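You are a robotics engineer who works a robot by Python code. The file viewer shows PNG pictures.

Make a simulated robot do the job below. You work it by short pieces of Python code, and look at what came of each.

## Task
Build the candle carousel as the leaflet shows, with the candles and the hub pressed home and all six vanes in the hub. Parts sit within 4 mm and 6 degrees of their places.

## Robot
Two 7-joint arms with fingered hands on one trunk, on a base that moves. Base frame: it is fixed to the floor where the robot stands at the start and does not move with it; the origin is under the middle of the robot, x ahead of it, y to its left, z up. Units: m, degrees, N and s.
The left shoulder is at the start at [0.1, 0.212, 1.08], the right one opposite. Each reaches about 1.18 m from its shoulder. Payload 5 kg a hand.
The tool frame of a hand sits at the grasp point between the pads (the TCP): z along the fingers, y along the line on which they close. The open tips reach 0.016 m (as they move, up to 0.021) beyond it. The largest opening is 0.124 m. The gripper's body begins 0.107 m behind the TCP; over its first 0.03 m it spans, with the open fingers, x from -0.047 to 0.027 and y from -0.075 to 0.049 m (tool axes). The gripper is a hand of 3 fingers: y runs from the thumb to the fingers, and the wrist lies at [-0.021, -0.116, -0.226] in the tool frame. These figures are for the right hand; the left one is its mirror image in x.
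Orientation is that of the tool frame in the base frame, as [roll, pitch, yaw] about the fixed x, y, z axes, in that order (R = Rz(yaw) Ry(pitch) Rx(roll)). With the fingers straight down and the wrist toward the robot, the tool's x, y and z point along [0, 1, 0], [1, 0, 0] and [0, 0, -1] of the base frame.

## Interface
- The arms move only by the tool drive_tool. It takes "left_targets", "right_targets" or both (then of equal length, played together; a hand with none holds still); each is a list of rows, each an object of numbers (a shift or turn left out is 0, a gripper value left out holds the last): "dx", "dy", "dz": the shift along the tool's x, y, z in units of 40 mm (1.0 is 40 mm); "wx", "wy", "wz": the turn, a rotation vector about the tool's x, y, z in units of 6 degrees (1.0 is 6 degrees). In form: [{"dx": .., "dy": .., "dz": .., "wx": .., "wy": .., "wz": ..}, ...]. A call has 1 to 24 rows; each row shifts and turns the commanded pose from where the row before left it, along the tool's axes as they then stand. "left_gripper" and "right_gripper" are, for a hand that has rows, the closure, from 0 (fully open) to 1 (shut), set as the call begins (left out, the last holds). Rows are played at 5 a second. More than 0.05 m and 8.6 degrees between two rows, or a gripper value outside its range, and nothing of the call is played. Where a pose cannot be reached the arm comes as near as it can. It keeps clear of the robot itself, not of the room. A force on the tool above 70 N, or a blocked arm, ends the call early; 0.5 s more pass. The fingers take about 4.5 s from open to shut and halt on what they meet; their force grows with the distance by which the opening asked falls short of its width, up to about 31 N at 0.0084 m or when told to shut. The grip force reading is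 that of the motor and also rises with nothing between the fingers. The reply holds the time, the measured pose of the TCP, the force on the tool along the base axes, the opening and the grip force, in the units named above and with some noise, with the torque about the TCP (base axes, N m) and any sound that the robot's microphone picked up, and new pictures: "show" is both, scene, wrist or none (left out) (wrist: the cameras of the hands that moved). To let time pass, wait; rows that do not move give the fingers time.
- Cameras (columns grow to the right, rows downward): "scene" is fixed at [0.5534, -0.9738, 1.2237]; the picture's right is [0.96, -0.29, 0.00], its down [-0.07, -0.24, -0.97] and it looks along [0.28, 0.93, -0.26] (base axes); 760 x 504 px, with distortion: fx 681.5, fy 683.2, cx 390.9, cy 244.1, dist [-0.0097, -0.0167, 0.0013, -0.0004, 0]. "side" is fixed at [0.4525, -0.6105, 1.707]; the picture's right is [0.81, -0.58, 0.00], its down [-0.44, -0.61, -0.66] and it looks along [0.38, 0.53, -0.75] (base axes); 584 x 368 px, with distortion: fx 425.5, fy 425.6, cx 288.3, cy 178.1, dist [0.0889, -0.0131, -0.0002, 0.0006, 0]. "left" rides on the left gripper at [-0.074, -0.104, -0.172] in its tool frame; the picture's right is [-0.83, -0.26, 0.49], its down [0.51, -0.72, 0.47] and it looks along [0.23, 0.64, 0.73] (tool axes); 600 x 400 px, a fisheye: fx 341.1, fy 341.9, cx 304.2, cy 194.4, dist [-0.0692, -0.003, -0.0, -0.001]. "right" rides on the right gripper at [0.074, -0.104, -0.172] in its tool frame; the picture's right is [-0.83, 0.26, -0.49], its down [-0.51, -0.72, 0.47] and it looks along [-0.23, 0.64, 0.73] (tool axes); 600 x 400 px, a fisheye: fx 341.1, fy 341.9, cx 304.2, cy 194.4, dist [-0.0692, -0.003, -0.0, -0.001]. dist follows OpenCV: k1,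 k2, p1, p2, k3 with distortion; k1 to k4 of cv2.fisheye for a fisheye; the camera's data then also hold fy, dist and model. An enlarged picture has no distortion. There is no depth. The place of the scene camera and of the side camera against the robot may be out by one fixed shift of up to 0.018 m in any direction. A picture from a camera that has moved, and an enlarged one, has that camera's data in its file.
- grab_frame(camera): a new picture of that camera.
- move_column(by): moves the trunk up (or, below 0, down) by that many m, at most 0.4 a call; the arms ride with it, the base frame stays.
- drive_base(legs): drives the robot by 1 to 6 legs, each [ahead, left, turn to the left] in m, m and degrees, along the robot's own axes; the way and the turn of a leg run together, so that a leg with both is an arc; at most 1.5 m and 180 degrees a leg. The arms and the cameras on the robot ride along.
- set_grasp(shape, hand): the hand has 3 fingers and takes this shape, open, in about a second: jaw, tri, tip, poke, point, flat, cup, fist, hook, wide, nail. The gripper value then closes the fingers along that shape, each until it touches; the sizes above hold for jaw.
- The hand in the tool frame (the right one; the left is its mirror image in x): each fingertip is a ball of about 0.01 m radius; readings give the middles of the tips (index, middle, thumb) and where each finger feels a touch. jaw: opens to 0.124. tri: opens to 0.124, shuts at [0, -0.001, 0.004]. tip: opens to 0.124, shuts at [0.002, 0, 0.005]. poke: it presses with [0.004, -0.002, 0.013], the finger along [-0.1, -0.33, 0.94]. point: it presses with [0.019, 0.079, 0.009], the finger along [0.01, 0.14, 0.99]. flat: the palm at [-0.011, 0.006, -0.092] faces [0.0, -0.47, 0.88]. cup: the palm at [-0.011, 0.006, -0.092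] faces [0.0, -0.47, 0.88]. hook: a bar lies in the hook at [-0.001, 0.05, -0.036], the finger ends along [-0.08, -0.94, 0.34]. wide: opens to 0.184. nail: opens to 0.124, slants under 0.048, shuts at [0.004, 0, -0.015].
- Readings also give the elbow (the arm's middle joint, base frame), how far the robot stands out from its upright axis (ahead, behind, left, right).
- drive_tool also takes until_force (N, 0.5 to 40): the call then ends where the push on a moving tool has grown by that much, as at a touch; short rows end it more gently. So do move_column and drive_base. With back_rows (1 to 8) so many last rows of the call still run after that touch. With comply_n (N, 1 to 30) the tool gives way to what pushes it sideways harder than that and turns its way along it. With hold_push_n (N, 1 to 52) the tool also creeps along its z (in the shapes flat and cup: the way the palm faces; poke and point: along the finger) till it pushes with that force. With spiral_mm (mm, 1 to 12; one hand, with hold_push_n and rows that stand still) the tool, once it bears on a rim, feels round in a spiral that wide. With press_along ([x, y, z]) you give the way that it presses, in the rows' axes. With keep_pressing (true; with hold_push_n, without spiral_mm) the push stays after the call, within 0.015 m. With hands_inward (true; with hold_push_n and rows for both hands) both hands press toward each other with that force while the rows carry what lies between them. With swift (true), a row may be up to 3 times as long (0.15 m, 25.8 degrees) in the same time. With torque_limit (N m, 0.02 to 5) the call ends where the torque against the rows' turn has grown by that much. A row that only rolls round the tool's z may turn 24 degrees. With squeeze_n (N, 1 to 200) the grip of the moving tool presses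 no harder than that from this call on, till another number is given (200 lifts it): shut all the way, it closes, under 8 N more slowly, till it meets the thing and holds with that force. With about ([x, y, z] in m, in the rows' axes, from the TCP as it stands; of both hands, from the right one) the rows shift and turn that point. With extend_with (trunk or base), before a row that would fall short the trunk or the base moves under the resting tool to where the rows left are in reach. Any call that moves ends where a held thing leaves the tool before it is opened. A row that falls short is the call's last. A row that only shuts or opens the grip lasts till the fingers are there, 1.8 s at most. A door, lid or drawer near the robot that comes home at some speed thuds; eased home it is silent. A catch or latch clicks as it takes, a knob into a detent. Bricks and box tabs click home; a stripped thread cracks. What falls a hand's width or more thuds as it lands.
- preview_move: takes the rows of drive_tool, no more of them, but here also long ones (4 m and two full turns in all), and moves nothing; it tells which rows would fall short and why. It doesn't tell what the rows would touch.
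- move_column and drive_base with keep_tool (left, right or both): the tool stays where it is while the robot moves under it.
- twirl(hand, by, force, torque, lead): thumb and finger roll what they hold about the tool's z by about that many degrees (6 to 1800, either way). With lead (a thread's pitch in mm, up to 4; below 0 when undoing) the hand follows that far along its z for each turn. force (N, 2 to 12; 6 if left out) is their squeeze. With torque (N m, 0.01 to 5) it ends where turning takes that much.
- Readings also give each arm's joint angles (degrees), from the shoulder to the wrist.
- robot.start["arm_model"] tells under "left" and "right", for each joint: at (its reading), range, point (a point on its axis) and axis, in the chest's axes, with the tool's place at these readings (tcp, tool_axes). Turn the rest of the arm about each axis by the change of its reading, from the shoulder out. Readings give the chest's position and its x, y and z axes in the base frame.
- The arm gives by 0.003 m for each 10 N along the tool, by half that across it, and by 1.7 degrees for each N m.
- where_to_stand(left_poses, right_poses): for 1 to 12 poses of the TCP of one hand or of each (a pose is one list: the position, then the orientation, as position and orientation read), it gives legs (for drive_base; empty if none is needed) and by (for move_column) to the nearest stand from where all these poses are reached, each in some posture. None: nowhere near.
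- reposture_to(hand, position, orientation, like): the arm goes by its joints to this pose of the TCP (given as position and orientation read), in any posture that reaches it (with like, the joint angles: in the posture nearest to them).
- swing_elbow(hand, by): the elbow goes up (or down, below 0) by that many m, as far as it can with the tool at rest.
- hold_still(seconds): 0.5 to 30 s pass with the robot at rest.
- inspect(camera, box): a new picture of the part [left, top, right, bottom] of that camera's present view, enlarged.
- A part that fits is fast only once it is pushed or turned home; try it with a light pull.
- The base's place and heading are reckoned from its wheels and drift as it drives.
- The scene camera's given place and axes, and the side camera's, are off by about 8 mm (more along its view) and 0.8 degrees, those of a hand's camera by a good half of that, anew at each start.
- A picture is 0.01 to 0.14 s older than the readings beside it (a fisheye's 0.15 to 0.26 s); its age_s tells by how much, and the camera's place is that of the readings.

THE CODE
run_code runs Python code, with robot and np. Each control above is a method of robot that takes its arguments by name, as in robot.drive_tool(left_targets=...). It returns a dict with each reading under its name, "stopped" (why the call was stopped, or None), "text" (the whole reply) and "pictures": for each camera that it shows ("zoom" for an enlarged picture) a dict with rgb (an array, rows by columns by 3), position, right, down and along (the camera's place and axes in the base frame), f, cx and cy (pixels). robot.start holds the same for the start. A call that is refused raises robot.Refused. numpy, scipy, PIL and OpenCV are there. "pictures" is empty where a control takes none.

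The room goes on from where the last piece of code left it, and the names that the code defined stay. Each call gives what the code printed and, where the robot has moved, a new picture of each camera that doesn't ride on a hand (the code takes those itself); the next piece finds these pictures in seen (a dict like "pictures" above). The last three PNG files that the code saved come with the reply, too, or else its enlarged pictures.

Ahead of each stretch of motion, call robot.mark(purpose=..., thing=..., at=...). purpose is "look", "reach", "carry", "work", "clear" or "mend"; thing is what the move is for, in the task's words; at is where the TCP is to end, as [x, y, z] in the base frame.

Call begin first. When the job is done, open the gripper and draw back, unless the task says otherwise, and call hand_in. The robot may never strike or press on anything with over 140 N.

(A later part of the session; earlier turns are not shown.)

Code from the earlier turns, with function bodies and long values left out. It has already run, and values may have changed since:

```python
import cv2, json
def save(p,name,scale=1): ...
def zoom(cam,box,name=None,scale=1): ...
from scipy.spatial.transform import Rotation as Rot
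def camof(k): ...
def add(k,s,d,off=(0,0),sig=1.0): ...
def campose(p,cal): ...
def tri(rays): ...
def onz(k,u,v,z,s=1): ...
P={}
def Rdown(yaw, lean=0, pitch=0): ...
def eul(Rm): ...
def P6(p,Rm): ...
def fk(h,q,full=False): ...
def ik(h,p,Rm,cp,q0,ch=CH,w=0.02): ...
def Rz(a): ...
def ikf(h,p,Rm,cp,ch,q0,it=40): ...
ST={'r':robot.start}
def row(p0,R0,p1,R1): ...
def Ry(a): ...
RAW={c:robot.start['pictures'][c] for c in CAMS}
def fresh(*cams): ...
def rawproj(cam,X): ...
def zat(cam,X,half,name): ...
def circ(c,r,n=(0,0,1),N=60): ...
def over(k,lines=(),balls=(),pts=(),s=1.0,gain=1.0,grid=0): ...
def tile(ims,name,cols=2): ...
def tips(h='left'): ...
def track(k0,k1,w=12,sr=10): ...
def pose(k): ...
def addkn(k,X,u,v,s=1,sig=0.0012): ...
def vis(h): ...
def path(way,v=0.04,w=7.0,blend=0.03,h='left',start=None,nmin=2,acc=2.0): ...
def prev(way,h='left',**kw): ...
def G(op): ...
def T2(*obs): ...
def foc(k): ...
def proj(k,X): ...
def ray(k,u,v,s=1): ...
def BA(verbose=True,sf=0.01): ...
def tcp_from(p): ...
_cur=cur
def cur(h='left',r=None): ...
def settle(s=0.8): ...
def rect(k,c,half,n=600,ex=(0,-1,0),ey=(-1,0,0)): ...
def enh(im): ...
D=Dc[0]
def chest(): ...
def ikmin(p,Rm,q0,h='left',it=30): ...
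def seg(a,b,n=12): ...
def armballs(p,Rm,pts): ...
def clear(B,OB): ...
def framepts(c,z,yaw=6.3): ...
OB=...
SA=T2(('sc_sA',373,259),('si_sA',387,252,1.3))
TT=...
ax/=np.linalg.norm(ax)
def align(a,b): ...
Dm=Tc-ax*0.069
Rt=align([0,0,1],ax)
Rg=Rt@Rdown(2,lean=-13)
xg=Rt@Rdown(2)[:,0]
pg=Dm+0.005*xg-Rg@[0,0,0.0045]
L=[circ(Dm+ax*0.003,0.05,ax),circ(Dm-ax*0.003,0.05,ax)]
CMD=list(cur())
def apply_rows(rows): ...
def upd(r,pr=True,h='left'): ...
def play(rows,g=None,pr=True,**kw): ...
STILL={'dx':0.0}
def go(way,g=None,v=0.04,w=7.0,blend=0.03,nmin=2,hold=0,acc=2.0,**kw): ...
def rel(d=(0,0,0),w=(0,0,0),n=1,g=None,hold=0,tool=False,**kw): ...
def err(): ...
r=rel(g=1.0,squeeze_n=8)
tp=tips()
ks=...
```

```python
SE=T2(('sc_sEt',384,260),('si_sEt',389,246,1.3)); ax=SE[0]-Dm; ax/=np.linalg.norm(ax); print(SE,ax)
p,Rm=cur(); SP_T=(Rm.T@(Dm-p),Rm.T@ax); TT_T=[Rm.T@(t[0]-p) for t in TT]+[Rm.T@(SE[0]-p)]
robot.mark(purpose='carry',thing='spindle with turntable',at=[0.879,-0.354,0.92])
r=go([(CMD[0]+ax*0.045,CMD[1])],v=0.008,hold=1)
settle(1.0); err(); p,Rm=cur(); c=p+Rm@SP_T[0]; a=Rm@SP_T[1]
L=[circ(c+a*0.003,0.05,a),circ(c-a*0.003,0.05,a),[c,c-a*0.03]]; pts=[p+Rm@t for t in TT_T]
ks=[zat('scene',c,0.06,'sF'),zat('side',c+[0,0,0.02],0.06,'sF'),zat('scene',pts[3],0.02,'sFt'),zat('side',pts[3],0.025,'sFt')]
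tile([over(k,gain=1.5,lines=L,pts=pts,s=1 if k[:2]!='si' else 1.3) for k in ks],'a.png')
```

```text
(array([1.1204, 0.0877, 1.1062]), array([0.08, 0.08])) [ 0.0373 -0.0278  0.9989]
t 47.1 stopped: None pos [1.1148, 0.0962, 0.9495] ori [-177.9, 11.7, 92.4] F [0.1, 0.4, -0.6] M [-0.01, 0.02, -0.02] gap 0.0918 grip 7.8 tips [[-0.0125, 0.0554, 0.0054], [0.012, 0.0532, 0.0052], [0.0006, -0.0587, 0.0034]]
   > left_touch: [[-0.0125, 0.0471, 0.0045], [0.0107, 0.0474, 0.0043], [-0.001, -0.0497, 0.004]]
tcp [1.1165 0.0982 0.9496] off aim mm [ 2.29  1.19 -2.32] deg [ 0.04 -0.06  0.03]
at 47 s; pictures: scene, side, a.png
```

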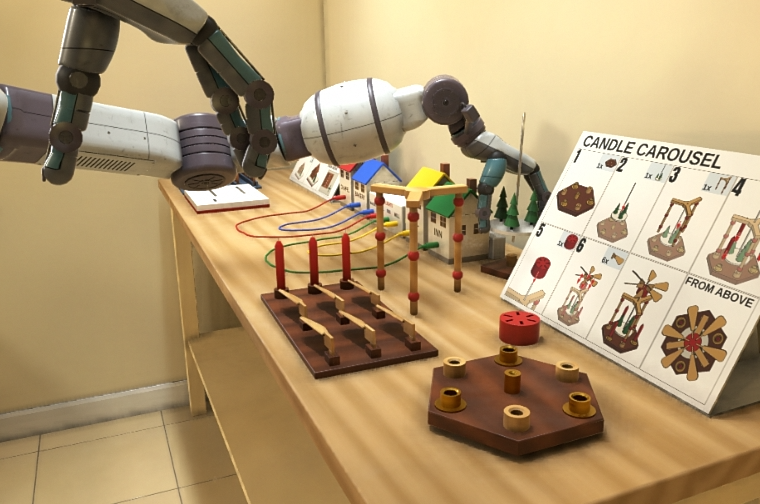

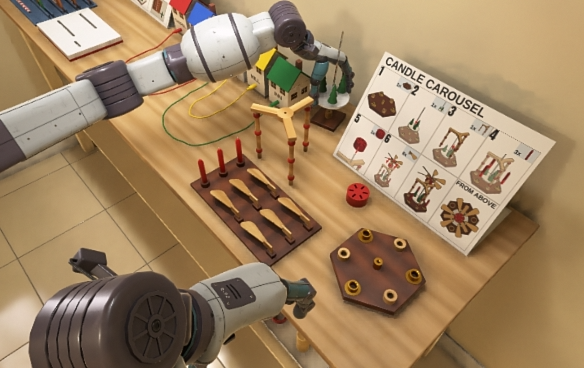

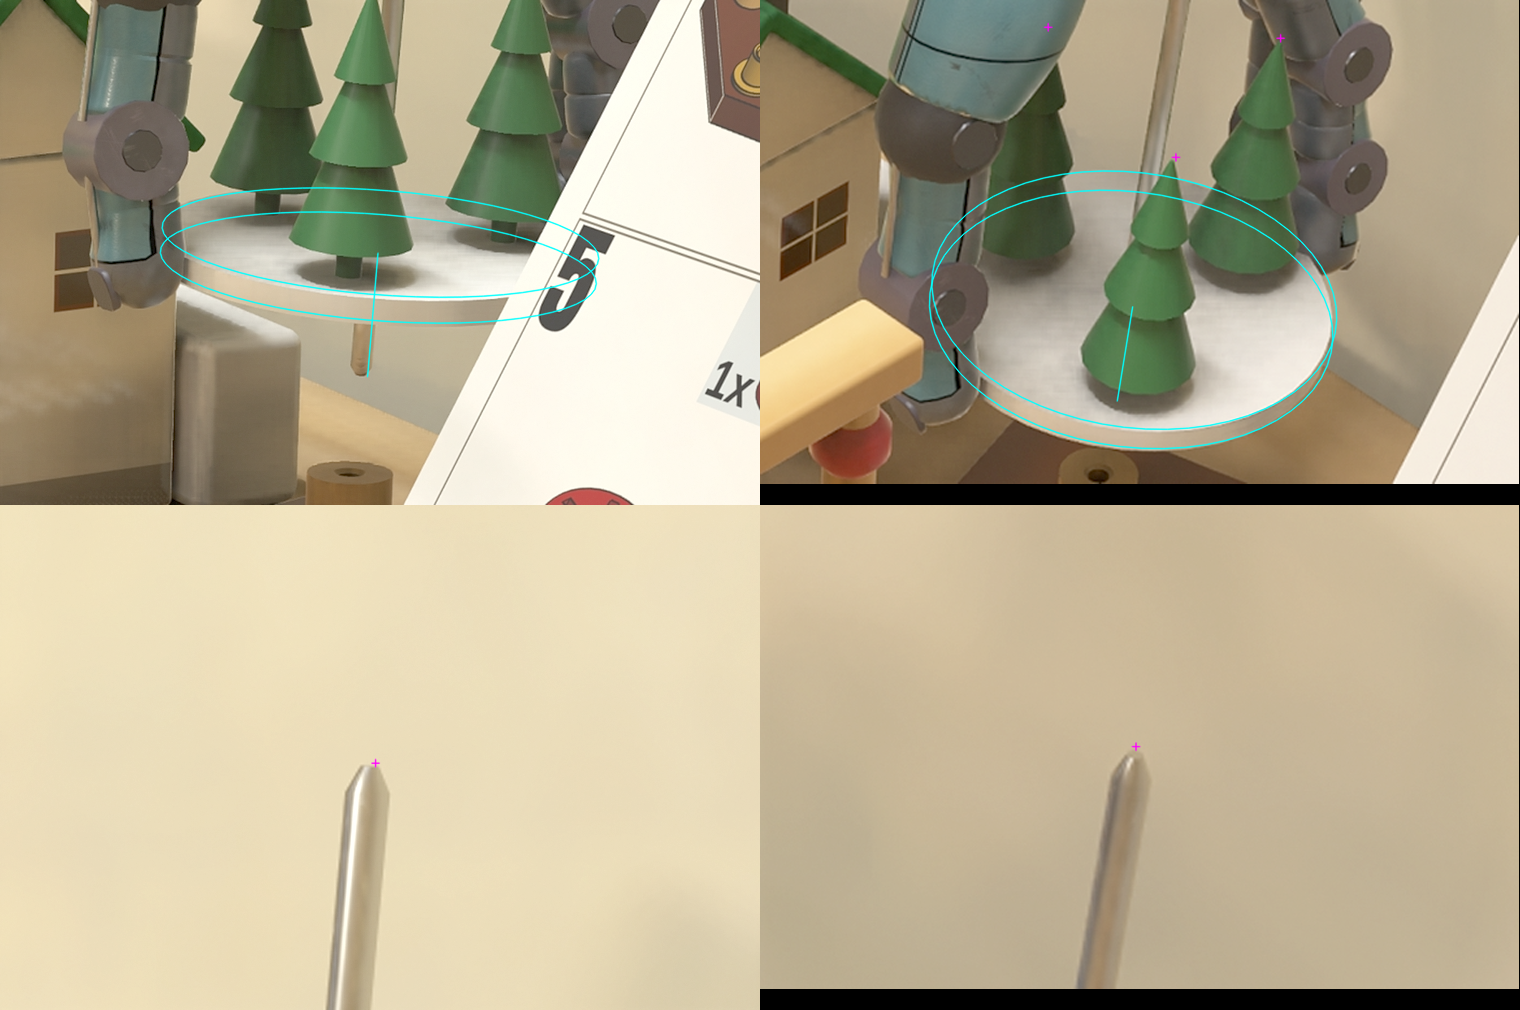

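```python
SW=[]
_upd=upd
def upd(r,pr=True,h='left'):
    _upd(r,pr,h); pr_=robot.grab_frame(camera='right')['pictures']['right']; RAW['right']=pr_
    SW.append((r['time'],*r['chest position'],*pr_['position'])); return r
Rb=Rz(12.4)@align(CMD[1]@SP_T[1],[0,0,1])@CMD[1]
pb=P['B0']+[0,0,0.0305+0.016]-Rb@SP_T[0]
way=[([1.108,0.095,1.07],CMD[1]),([1.02,0.07,1.12],Rz(-8)@Rb),([0.90,-0.19,1.11],Rb),(pb+[0,0,0.06],Rb),(pb,Rb)]
q=ST['r']['left_joint angles']
for p_,R_ in way+[(pb-[0,0,0.04],Rb)]:
    q,pts=ikmin(p_,R_,q); print(q.round(0),pts[3].round(2),clear(armballs(np.array(p_),R_,pts),OB))
prev(way)
```

```text
[102.  52. -42.  63.  59. -77.  26.] [0.6  0.27 1.13] {'frame': (152, 'bulb'), 'house': (179, 'flange'), 'leaflet': (194, 'cam'), 'candles': (193, 'elbow')}
[ 98.  60. -40.  85.  59. -83.  44.] [0.56 0.33 1.13] {'frame': (194, 'bulb'), 'house': (260, 'flange'), 'leaflet': (272, 'flange'), 'candles': (243, 'bulb')}
[ 101.   43.  -48.  104.   44. -102.   78.] [0.63 0.21 1.11] {'frame': (150, 'fore'), 'house': (363, 'elbow'), 'leaflet': (360, 'flange'), 'candles': (122, 'elbow')}
[  98.   28.  -57.   97.   34. -101.   87.] [0.64 0.09 1.06] {'frame': (119, 'bulb'), 'house': (360, 'elbow'), 'leaflet': (352, 'bulb'), 'candles': (23, 'elbow')}
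[ 94.  29. -59.  97.  31. -97.  89.] [0.63 0.09 1.03] {'frame': (106, 'bulb'), 'house': (366, 'elbow'), 'leaflet': (334, 'bulb'), 'candles': (7, 'elbow')}
[ 92.  29. -60.  96.  29. -94.  90.] [0.62 0.1  1.02] {'frame': (104, 'bulb'), 'house': (372, 'elbow'), 'leaflet': (323, 'bulb'), 'candles': (2, 'elbow')}
22 every row is in reach
left fingertips at the last pose, as now bent (base frame): [[0.934, -0.356, 0.954], [0.927, -0.332, 0.948], [0.822, -0.371, 0.952]]
at 47 s; pictures: scene, side
```

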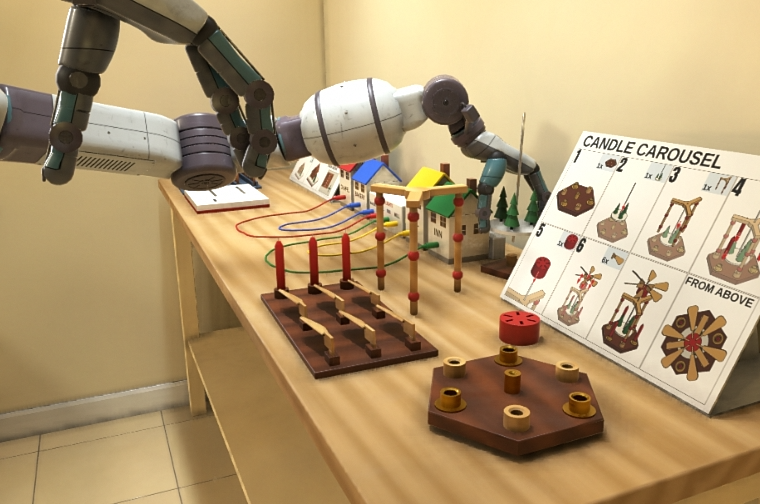

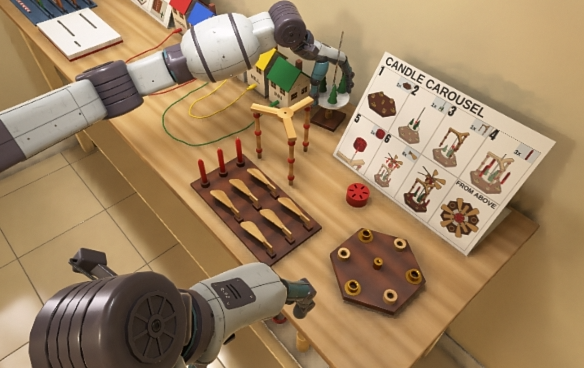

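```python
way=[([1.108,0.095,1.07],CMD[1]),([1.02,0.07,1.12],Rz(-8)@Rb),([0.90,-0.19,1.11],Rb),(pb+[0,0,0.11],Rb)]
r=go(way,v=0.034,blend=0.04); print(r['left_elbow'],r['left_joint angles']); err()
q=r['left_joint angles']
for p_,R_ in [(pb,Rb),(pb-[0,0,0.04],Rb)]:
    q,pts=ikmin(p_,R_,q); print(q.round(0),pts[3].round(2),clear(armballs(np.array(p_),R_,pts),OB))
```

```text
t 52.2 stopped: None pos [0.879, -0.355, 1.0621] ori [179.7, 13.3, 104.2] F [0.1, 0.2, -0.6] M [0.06, -0.04, -0.02] gap 0.0911 grip 7.9 tips [[-0.0117, 0.0546, 0.0048], [0.012, 0.0532, 0.0052], [-0.0013, -0.0589, 0.0044]]
   > left_touch: [[-0.0119, 0.0479, 0.0041], [0.0103, 0.0451, 0.0043], [-0.0032, -0.0504, 0.0039]]
[0.6504, 0.0761, 1.0885] [102.1, 27.2, -56.2, 95.8, 35.9, -103.0, 85.8]
tcp [ 0.8825 -0.354   1.0622] off aim mm [ 5.24  0.07 -1.18] deg [ 0.02 -0.34  0.02]
[ 95.  29. -59.  97.  31. -96.  89.] [0.63 0.09 1.04] {'frame': (106, 'bulb'), 'house': (366, 'elbow'), 'leaflet': (335, 'bulb'), 'candles': (9, 'elbow')}
[ 92.  29. -61.  96.  29. -94.  90.] [0.62 0.1  1.02] {'frame': (104, 'bulb'), 'house': (372, 'elbow'), 'leaflet': (324, 'bulb'), 'candles': (4, 'elbow')}
at 52 s; pictures: scene, side
```

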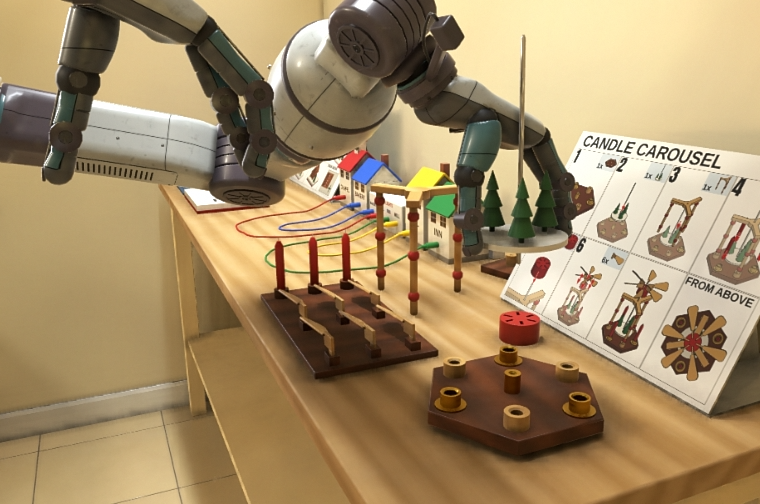

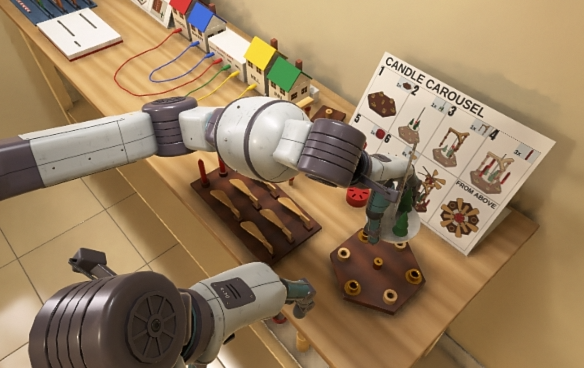

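```python
r=upd(robot.swing_elbow(hand='left',by=0.17)); print(r['left_elbow'],r['left_joint angles']); fresh('left'); err()
r=go([(pb-[0.003,0,0],Rb)],v=0.025); print(r['left_elbow'],r['left_joint angles'])
settle(1.0); err(); p,Rm=cur(); c=p+Rm@SP_T[0]; a=Rm@SP_T[1]; print('pin end',c-a*0.0305-P['B0'],a)
L=[circ(c+a*0.003,0.05,a),circ(c-a*0.003,0.05,a),[c,c-a*0.0305]]; pts=[p+Rm@t for t in TT_T]+[P['B0']]
ks=[zat('scene',c-a*0.02,0.045,'sG'),zat('side',c+[0,0,0.02],0.06,'sG'),zat('scene',pts[3],0.02,'sGt'),zat('side',pts[3],0.025,'sGt'),zat('right',c+[0,0,0.02],0.06,'sG'),zat('left',c,0.09,'sG')]
tile([over(k,gain=1.5,lines=L,pts=pts+[P[n] for n in('W1','W2','W3','C1','C2','C3')],s=1 if k[:2]!='si' else 1.3) for k in ks],'a.png'); print(np.array(SW))
```

```text
t 54.0 stopped: None pos [0.8805, -0.3548, 1.0601] ori [179.8, 13.5, 104.4] F [-0.2, 0.2, -1.2] M [0.01, 0.0, 0.0] gap 0.0911 grip 7.6 tips [[-0.0117, 0.0546, 0.0048], [0.012, 0.0532, 0.0052], [-0.0004, -0.0585, 0.004]]
   > left_touch: [[-0.0121, 0.0471, 0.0044], [0.0112, 0.0456, 0.0046], [-0.0013, -0.05, 0.0047]]
[0.6546, 0.1214, 1.2646] [128.2, 33.5, -92.9, 95.8, 58.4, -84.3, 103.1]
tcp [ 0.8802 -0.3558  1.0622] off aim mm [ 2.95 -1.74 -1.16] deg [-0.29 -0.23  0.07]
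t 55.7 stopped: None pos [0.8769, -0.3544, 0.9521] ori [179.8, 13.5, 104.4] F [-0.8, 0.2, -0.3] M [-0.03, 0.0, 0.01] gap 0.0914 grip 7.7 tips [[-0.0117, 0.0546, 0.0048], [0.012, 0.0532, 0.0052], [-0.0004, -0.0585, 0.004]]
   > left_touch: [[-0.0121, 0.0476, 0.0032], [0.0109, 0.0455, 0.0038], [-0.0008, -0.0508, 0.0047]]
[0.6604, 0.1209, 1.2079] [121.7, 33.6, -96.8, 96.8, 51.4, -79.4, 108.1]
tcp [ 0.8794 -0.3552  0.9516] off aim mm [ 5.1  -1.08 -1.74] deg [-0.15 -0.28  0.08]
pin end [ 0.0023 -0.0012  0.0143] [-0.0049  0.0027  1.    ]
[[52.2     0.0958 -0.1481  1.2138  0.4258 -0.3482  1.3379]
 [54.      0.096  -0.1482  1.2138  0.426  -0.3484  1.3376]
 [55.7     0.0964 -0.1486  1.212   0.4259 -0.3485  1.3378]]
at 56 s; pictures: scene, side, a.png
```

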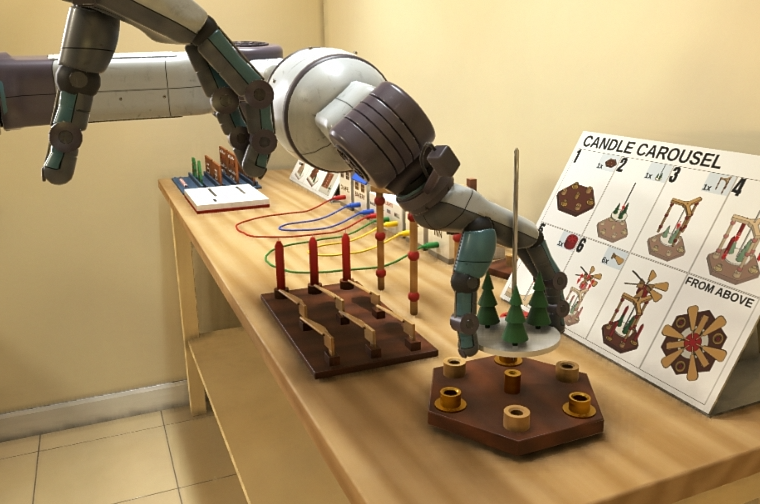

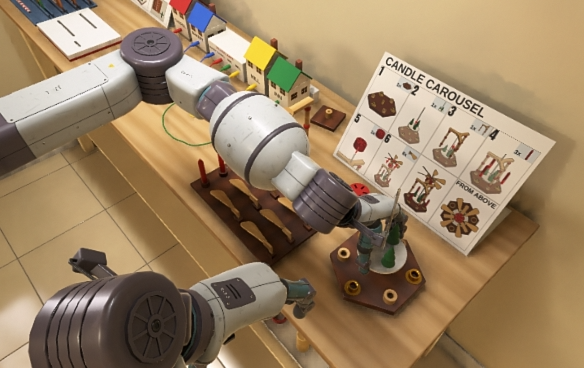

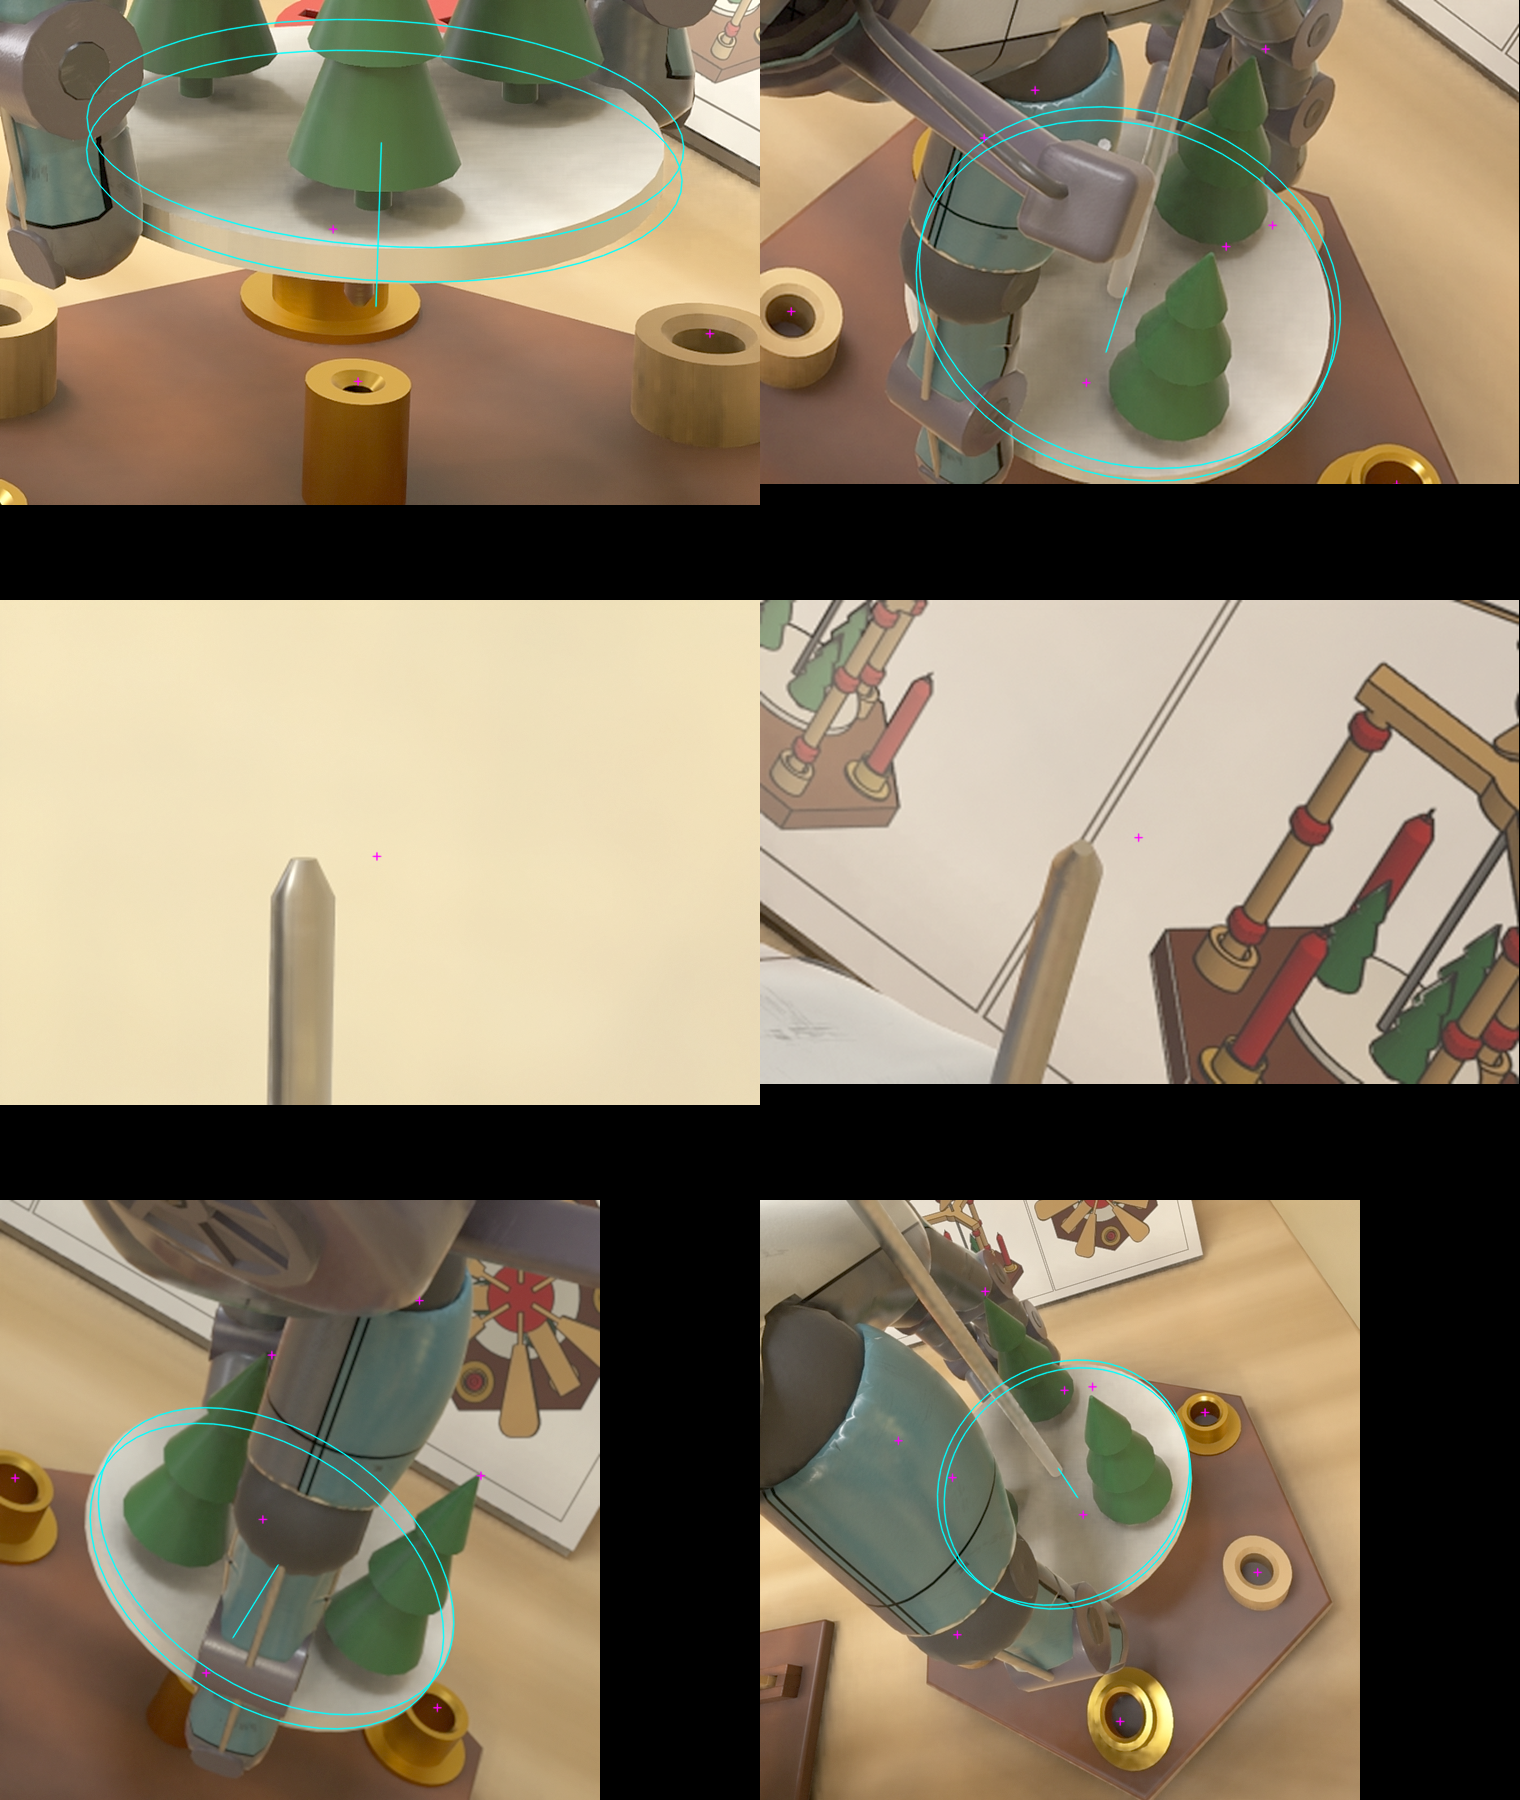

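```python
top=T2(('sc_sGt',304,259),('si_sGt',323,247,1.3)); dc=T2(('si_sG',359,286,1.3),('l_sG',295,272)); t2=T2(('si_sG',452,255,1.3),('l_sG',331,198),('r_sG',476,279)); t3=T2(('si_sG',494,58,1.3),('l_sG',227,100))
print(top,dc,t2[0]-pts[1],t2[1],t3[0]-pts[2],t3[1])
a=top[0]-dc[0]; a/=np.linalg.norm(a); pin=dc[0]-a*0.0335; print(a,pin-P['B0'],proj('sc_sG',pin),(358,305))
print(tri([ray('sc_sG',358,305),(dc[0],a)])-P['B0'])
```

```text
(array([ 0.8754, -0.3577,  1.1522]), array([0.05, 0.05])) (array([ 0.8784, -0.3605,  0.9515]), array([0.12, 0.12])) [-0.0043  0.0003  0.001 ] [0.6  0.04 0.56] [-0.0032 -0.0002 -0.0011] [0.27 0.27]
[-0.015   0.0135  0.9998] [-0.0005 -0.0013  0.0144] [361.6839 307.9271] (358, 305)
[-0.0007 -0.0012  0.0149]
at 56 s; pictures: none, as the robot has not moved
```

```python
def moved(Rd,pivot,d):
    # aim after turning the held part by Rd about pivot (world) and shifting by d
    p=cur()[0]; return CMD[0]+(Rd-np.eye(3))@(p-pivot)+d, Rd@CMD[1]
p1,R1=moved(align(a,[0,0,1]),pin,np.array([0.0007,0.0012,-0.008]))
r=go([(p1,R1),(p1-[0,0,0.031],R1)],v=0.003,blend=0.002,until_force=2.5,hold=2)
settle(1.0); err(); print(cur()[0]-p)
ks=[zat('scene',P['B0']+[0,0,0.01],0.065,'sH'),zat('side',P['B0']+[0,0,0.02],0.08,'sH')]
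tile([over(k,gain=1.5,lines=[circ(P['B0']+[0,0,0.011],0.05)],pts=[P[n] for n in('W1','W2','W3','C1','C2','C3')],s=1.2 if k[:2]!='si' else 1.6) for k in ks],'a.png')
```

```text
t 59.8 stopped: stopped in row 18 (left hand): the force on the tool changed by as much as was asked; the commanded pose now lies on the row's line, as far along as the tool got pos [0.8784, -0.3539, 0.9146] ori [-179.6, 12.7, 104.5] F [0.8, 0.0, 1.1] M [-0.03, 0.0, 0.03] gap 0.0917 grip 7.9 tips [[-0.0117, 0.0546, 0.0048], [0.012, 0.0532, 0.0052], [-0.0004, -0.0585, 0.004]]
   > left_mean force: [0.87, 0.47, 0.71]
   > left_touch: [[-0.0114, 0.0479, 0.0042], [0.0109, 0.0457, 0.004], [-0.0006, -0.0495, 0.0036]]
   > stopped in row 18 (left hand): the force on the tool changed by as much as was asked; the commanded pose now lies on the row's line, as far along as the tool got
   (aim reset; was off by [ 4.5021 -1.7189  1.4185] )
tcp [ 0.88   -0.3551  0.9158] off aim mm [0. 0. 0.] deg [0. 0. 0.]
[ 0.0006  0.0001 -0.0358]
at 60 s; pictures: scene, side, a.png
```

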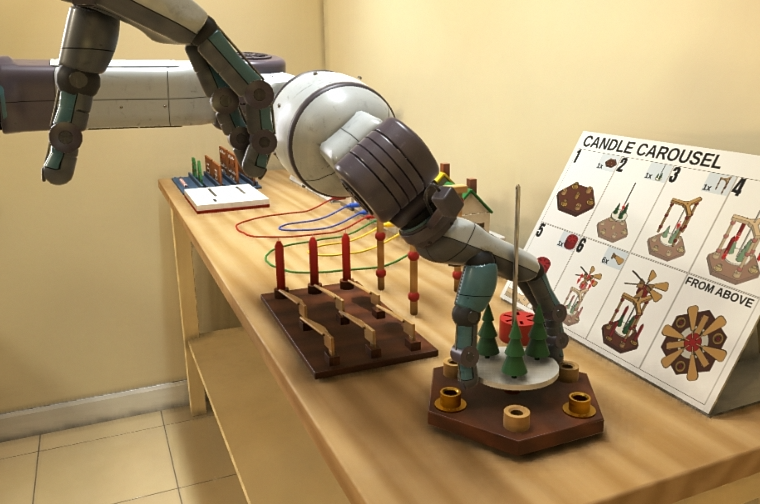

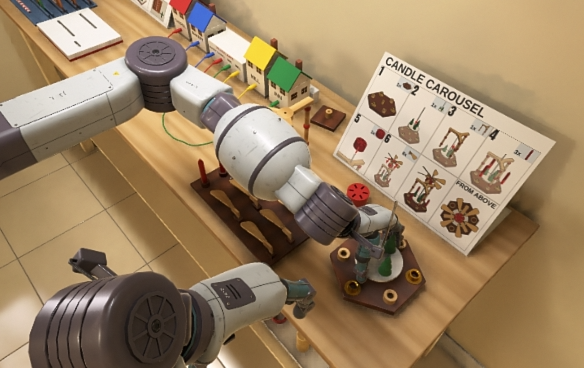

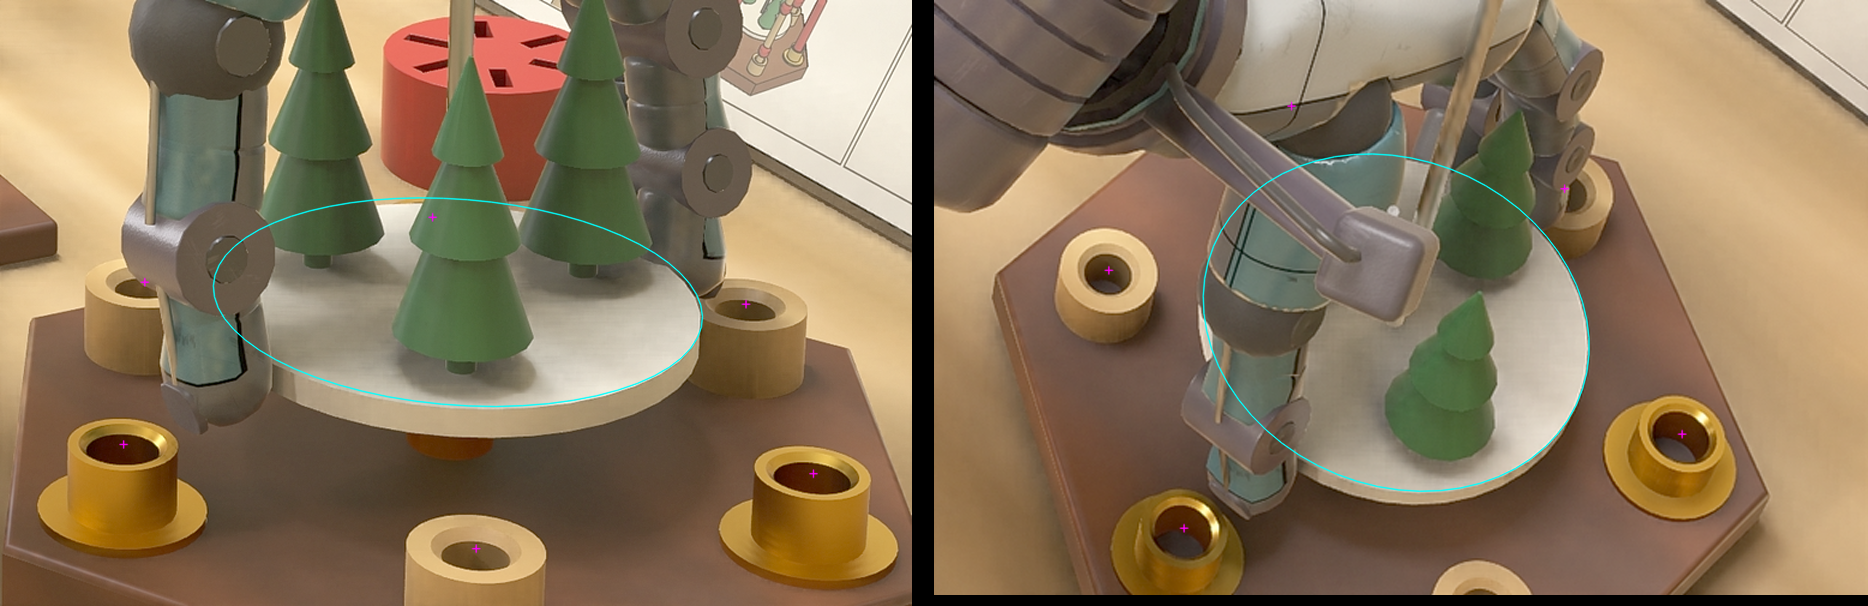

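```python
xh=Rdown(14.4)[:,0]
robot.mark(purpose='clear',thing='spindle with turntable',at=[float(v) for v in CMD[0]+[0,0,0.10]+xh*0.012])
rel(g=G(0.114))
r=go([(CMD[0]+[0,0,0.03]+xh*0.003,CMD[1]),(CMD[0]+[0,0,0.10]+xh*0.012,CMD[1])],v=0.025,blend=0.02)
settle(1.0); err()
Stop=P['B0']+[0,0,0.212]
ks=[zat('scene',Stop,0.02,'sI'),zat('side',Stop,0.025,'sI')]
tile([over(k,gain=1.3,pts=[Stop],s=1 if k[:2]!='si' else 1.3) for k in ks],'a.png')
FY=np.degrees(np.mean([np.arctan2(*(P[k]-(P['A2']+P['B2']+P['Cc2'])/3)[1::-1])-np.radians(a_) for k,a_ in(('Cc2',0),('A2',120),('B2',-120))])); Fc=(P['A2']+P['B2']+P['Cc2'])/3
WY=np.degrees(np.mean([np.arctan2(*(P[k]-P['B0'])[1::-1])-np.radians(a_) for k,a_ in(('W2',0),('W1',120),('W3',-120))]))
print(FY,WY,Fc,P['F0'],np.linalg.norm(P['A2']-Fc),np.linalg.norm((P['W1']-P['B0'])[:2]))
def box(lo,hi):
    x,y,z=zip(lo,hi); return [[[x[0],y[0],zz],[x[1],y[0],zz],[x[1],y[1],zz],[x[0],y[1],zz],[x[0],y[0],zz]] for zz in z]+[[[a,b,z[0]],[a,b,z[1]]] for a in x for b in y]
def place(Ls,c,Rm): return [np.array(l)@Rm.T+c for l in Ls]
FM=[circ([0,0,0],0.0212),circ([0,0,-0.016],0.0212),circ([0,0,0],0.003)]
for a_ in(0,120,240): FM+=place(box([0.019,-0.0101,-0.0125],[0.0865,0.0101,-0.0005])+[circ([0.0753,0,-0.1812],0.0052)],0,Rz(a_))
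tile([over('sc_fr',lines=place(FM,P['F0'],Rz(FY)),s=2.4)[280:1200,350:1050],over('l_fr2',lines=place(FM,P['F0'],Rz(FY)),s=2.4)[470:1390,440:1250]],'b.png')
```

```text
t 61.2 stopped: None pos [0.8783, -0.3538, 0.9145] ori [-179.6, 12.6, 104.5] F [0.6, 0.6, 1.2] M [0.0, 0.03, 0.0] gap 0.1133 grip 0.1 tips [[-0.0135, 0.0667, 0.0047], [0.0124, 0.0664, 0.0053], [0.0007, -0.068, 0.0035]]
   > left_mean force: [0.52, -0.14, 0.07]
t 63.1 stopped: None pos [0.8752, -0.3422, 1.0147] ori [-179.7, 12.6, 104.5] F [-0.1, -0.9, 0.7] M [0.0, 0.0, 0.0] gap 0.1132 grip 0.2 tips [[-0.0135, 0.0667, 0.0047], [0.0124, 0.0664, 0.0053], [0.0007, -0.068, 0.0035]]
tcp [ 0.8752 -0.3434  1.0132] off aim mm [-1.8   0.06 -2.6 ] deg [-0.03  0.04  0.06]
6.15258203211999 5.986883088854473 [0.9037 0.0217 0.9539] [0.904  0.0217 1.0416] 0.07507736182176432 0.07499636463076823
at 63 s; pictures: scene, side, a.png, b.png
```

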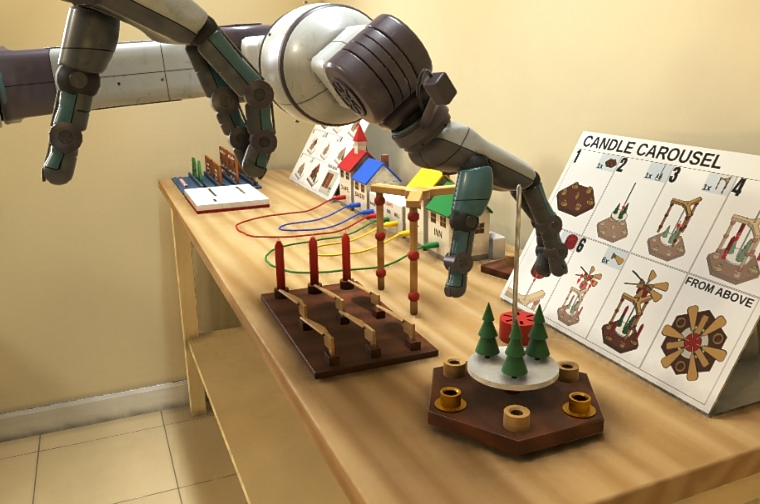

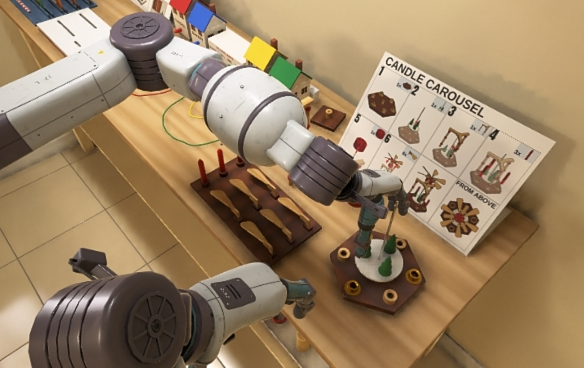

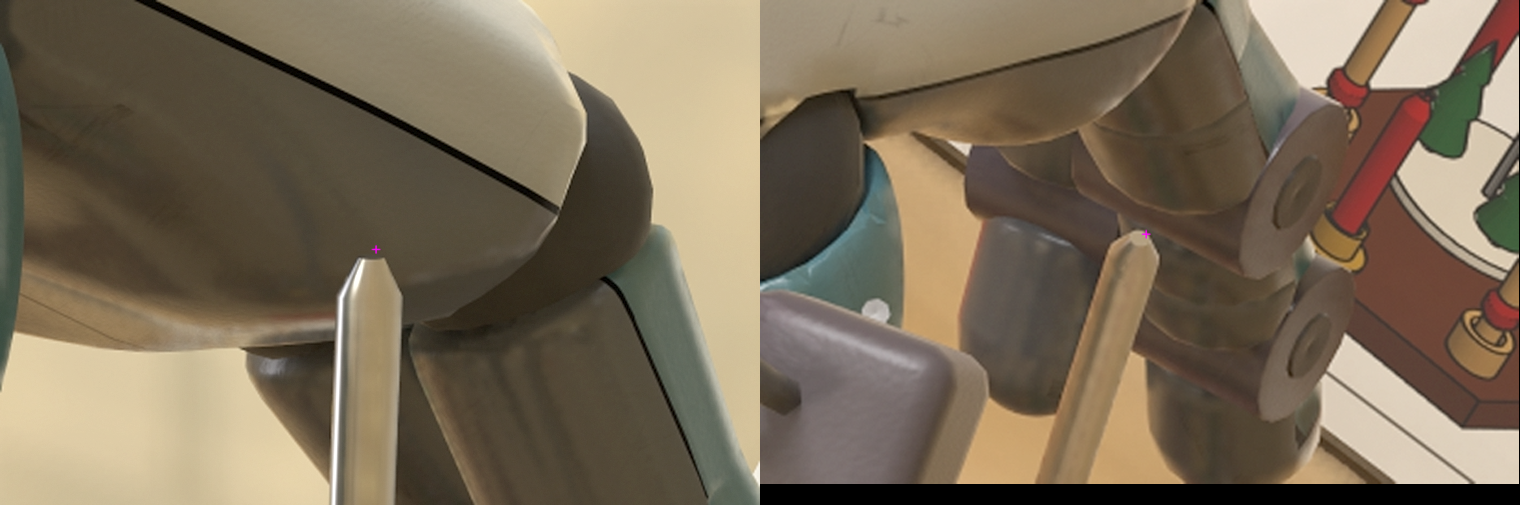

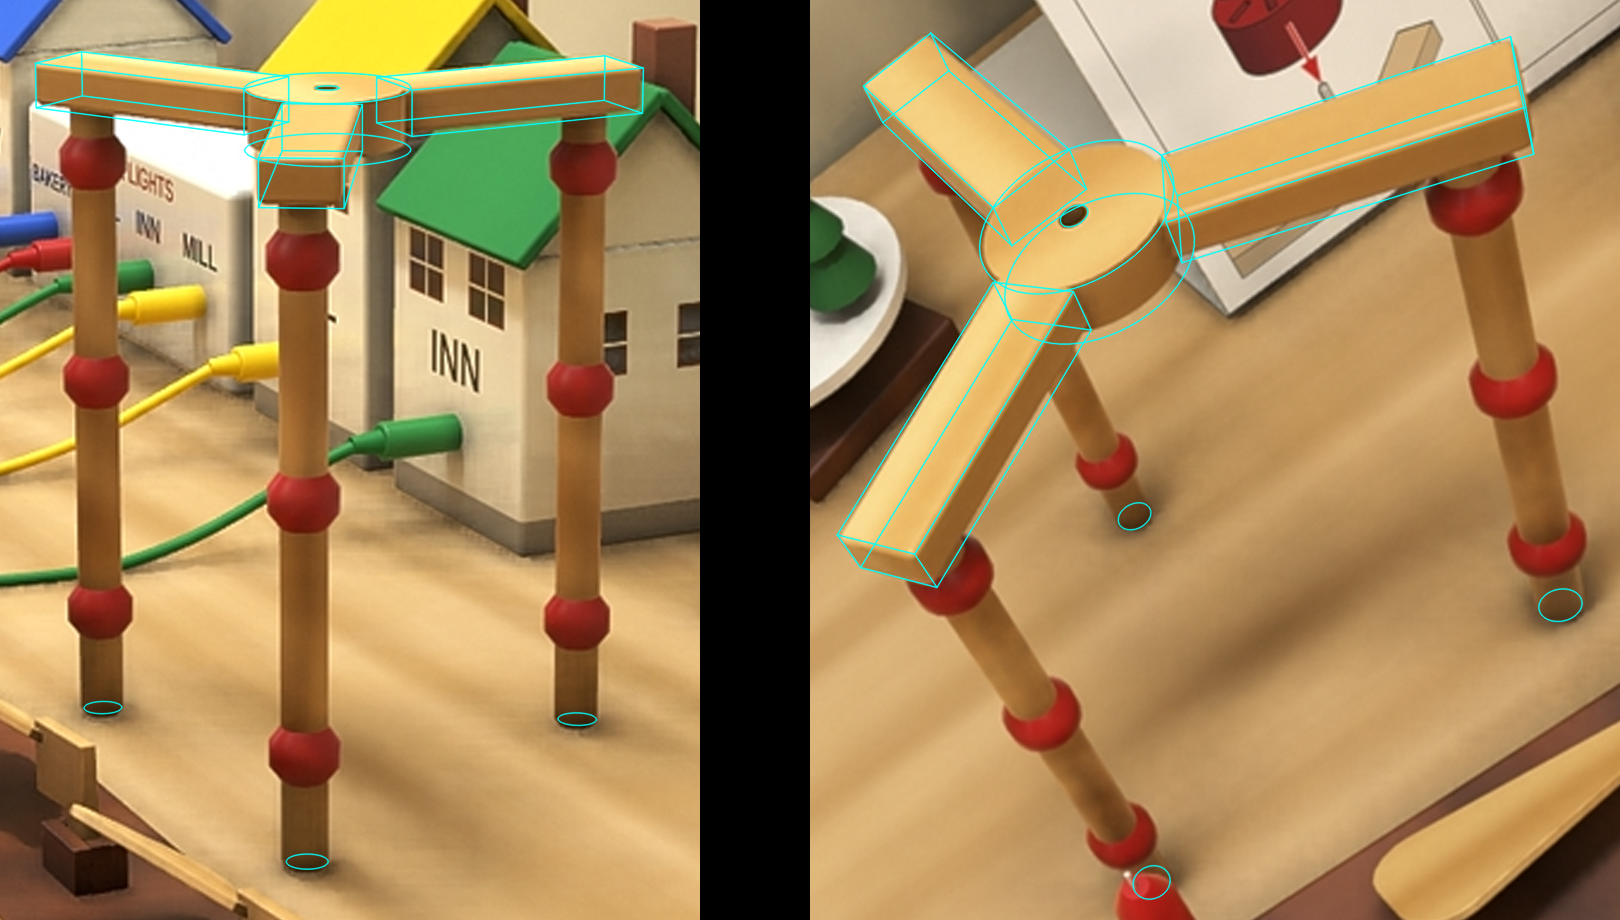

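```python
S_top=T2(('sc_sI',371,259),('si_sI',380,238,1.3))[0]; print(S_top)
def swaypic(): return cv2.cvtColor(zoom('scene',[40,115,95,160])['rgb'],cv2.COLOR_RGB2GRAY).astype(np.float32)
SW0=swaypic()
def sway():
    (dx,dy),_=cv2.phaseCorrelate(SW0,swaypic()); return np.round(np.array([dx,dy])*0.5/7600*1000,2)
def err():
    p,Rm=cur(); pr_,Rr=_cur('left')
    print('cam-tcp',p,'off aim mm',((p-CMD[0])*1000).round(1),'deg',np.degrees(Rot.from_matrix(Rm@CMD[1].T).as_rotvec()).round(2),'| reading off aim',((pr_-CMD[0])*1000).round(1),'| idle hand seen',sway(),ST['r']['right_position'])
CMD[0]=np.array(ST['r']['left_position'])
Rf=Rdown(FY+30); pf=P['F0']+Rz(FY+120)@[0.039,0,0]; pf[2]=1.040
robot.mark(purpose='reach',thing='frame',at=[float(v) for v in pf])
way=[([0.868,-0.27,1.055],Rdown(20,lean=-9)),([0.872,-0.12,1.088],Rf),(pf+[0,0,0.048],Rf),(pf+[0,0,0.026],Rf)]
prev(way+[(pf,Rf)])
r=go(way,g=G(0.038),v=0.032); print(r['left_elbow'],r['left_joint angles'])
settle(1.0); err(); tp=tips()
ks=[zat(c,pf+[0,0,0.012],0.04,'f1') for c in('scene','side','left')]
tile([over(k,gain=1.3,balls=[(t,0.01) for t in tp],lines=place(FM,P['F0'],Rz(FY)),s=1 if k[:2]!='si' else 1.3) for k in ks],'a.png')
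```

```text
[ 0.8791 -0.3593  1.1147]
14 every row is in reach
left fingertips at the last pose, as now bent (base frame): [[0.943, 0.083, 1.037], [0.928, 0.103, 1.037], [0.827, 0.014, 1.039]]
t 66.7 stopped: None pos [0.8803, 0.0531, 1.0664] ori [180.0, -0.2, 125.9] F [-0.8, -0.5, -0.5] M [0.03, -0.01, 0.0] gap 0.0385 grip 0.1 tips [[-0.0121, 0.0281, 0.0057], [0.0114, 0.0282, 0.0052], [-0.0004, -0.0309, 0.0028]]
[0.5327, 0.3713, 1.2533] [135.1, 67.1, -97.6, 108.2, 60.5, -97.8, 93.0]
cam-tcp [0.8826 0.0543 1.0662] off aim mm [1.6 1.1 0.2] deg [ 0.04  0.04 -0.2 ] | reading off aim [-0.7 -0.1  0.4] | idle hand seen [-0.21 -0.25] [0.5319, -0.4224, 1.1657]
at 67 s; pictures: scene, side, a.png
```

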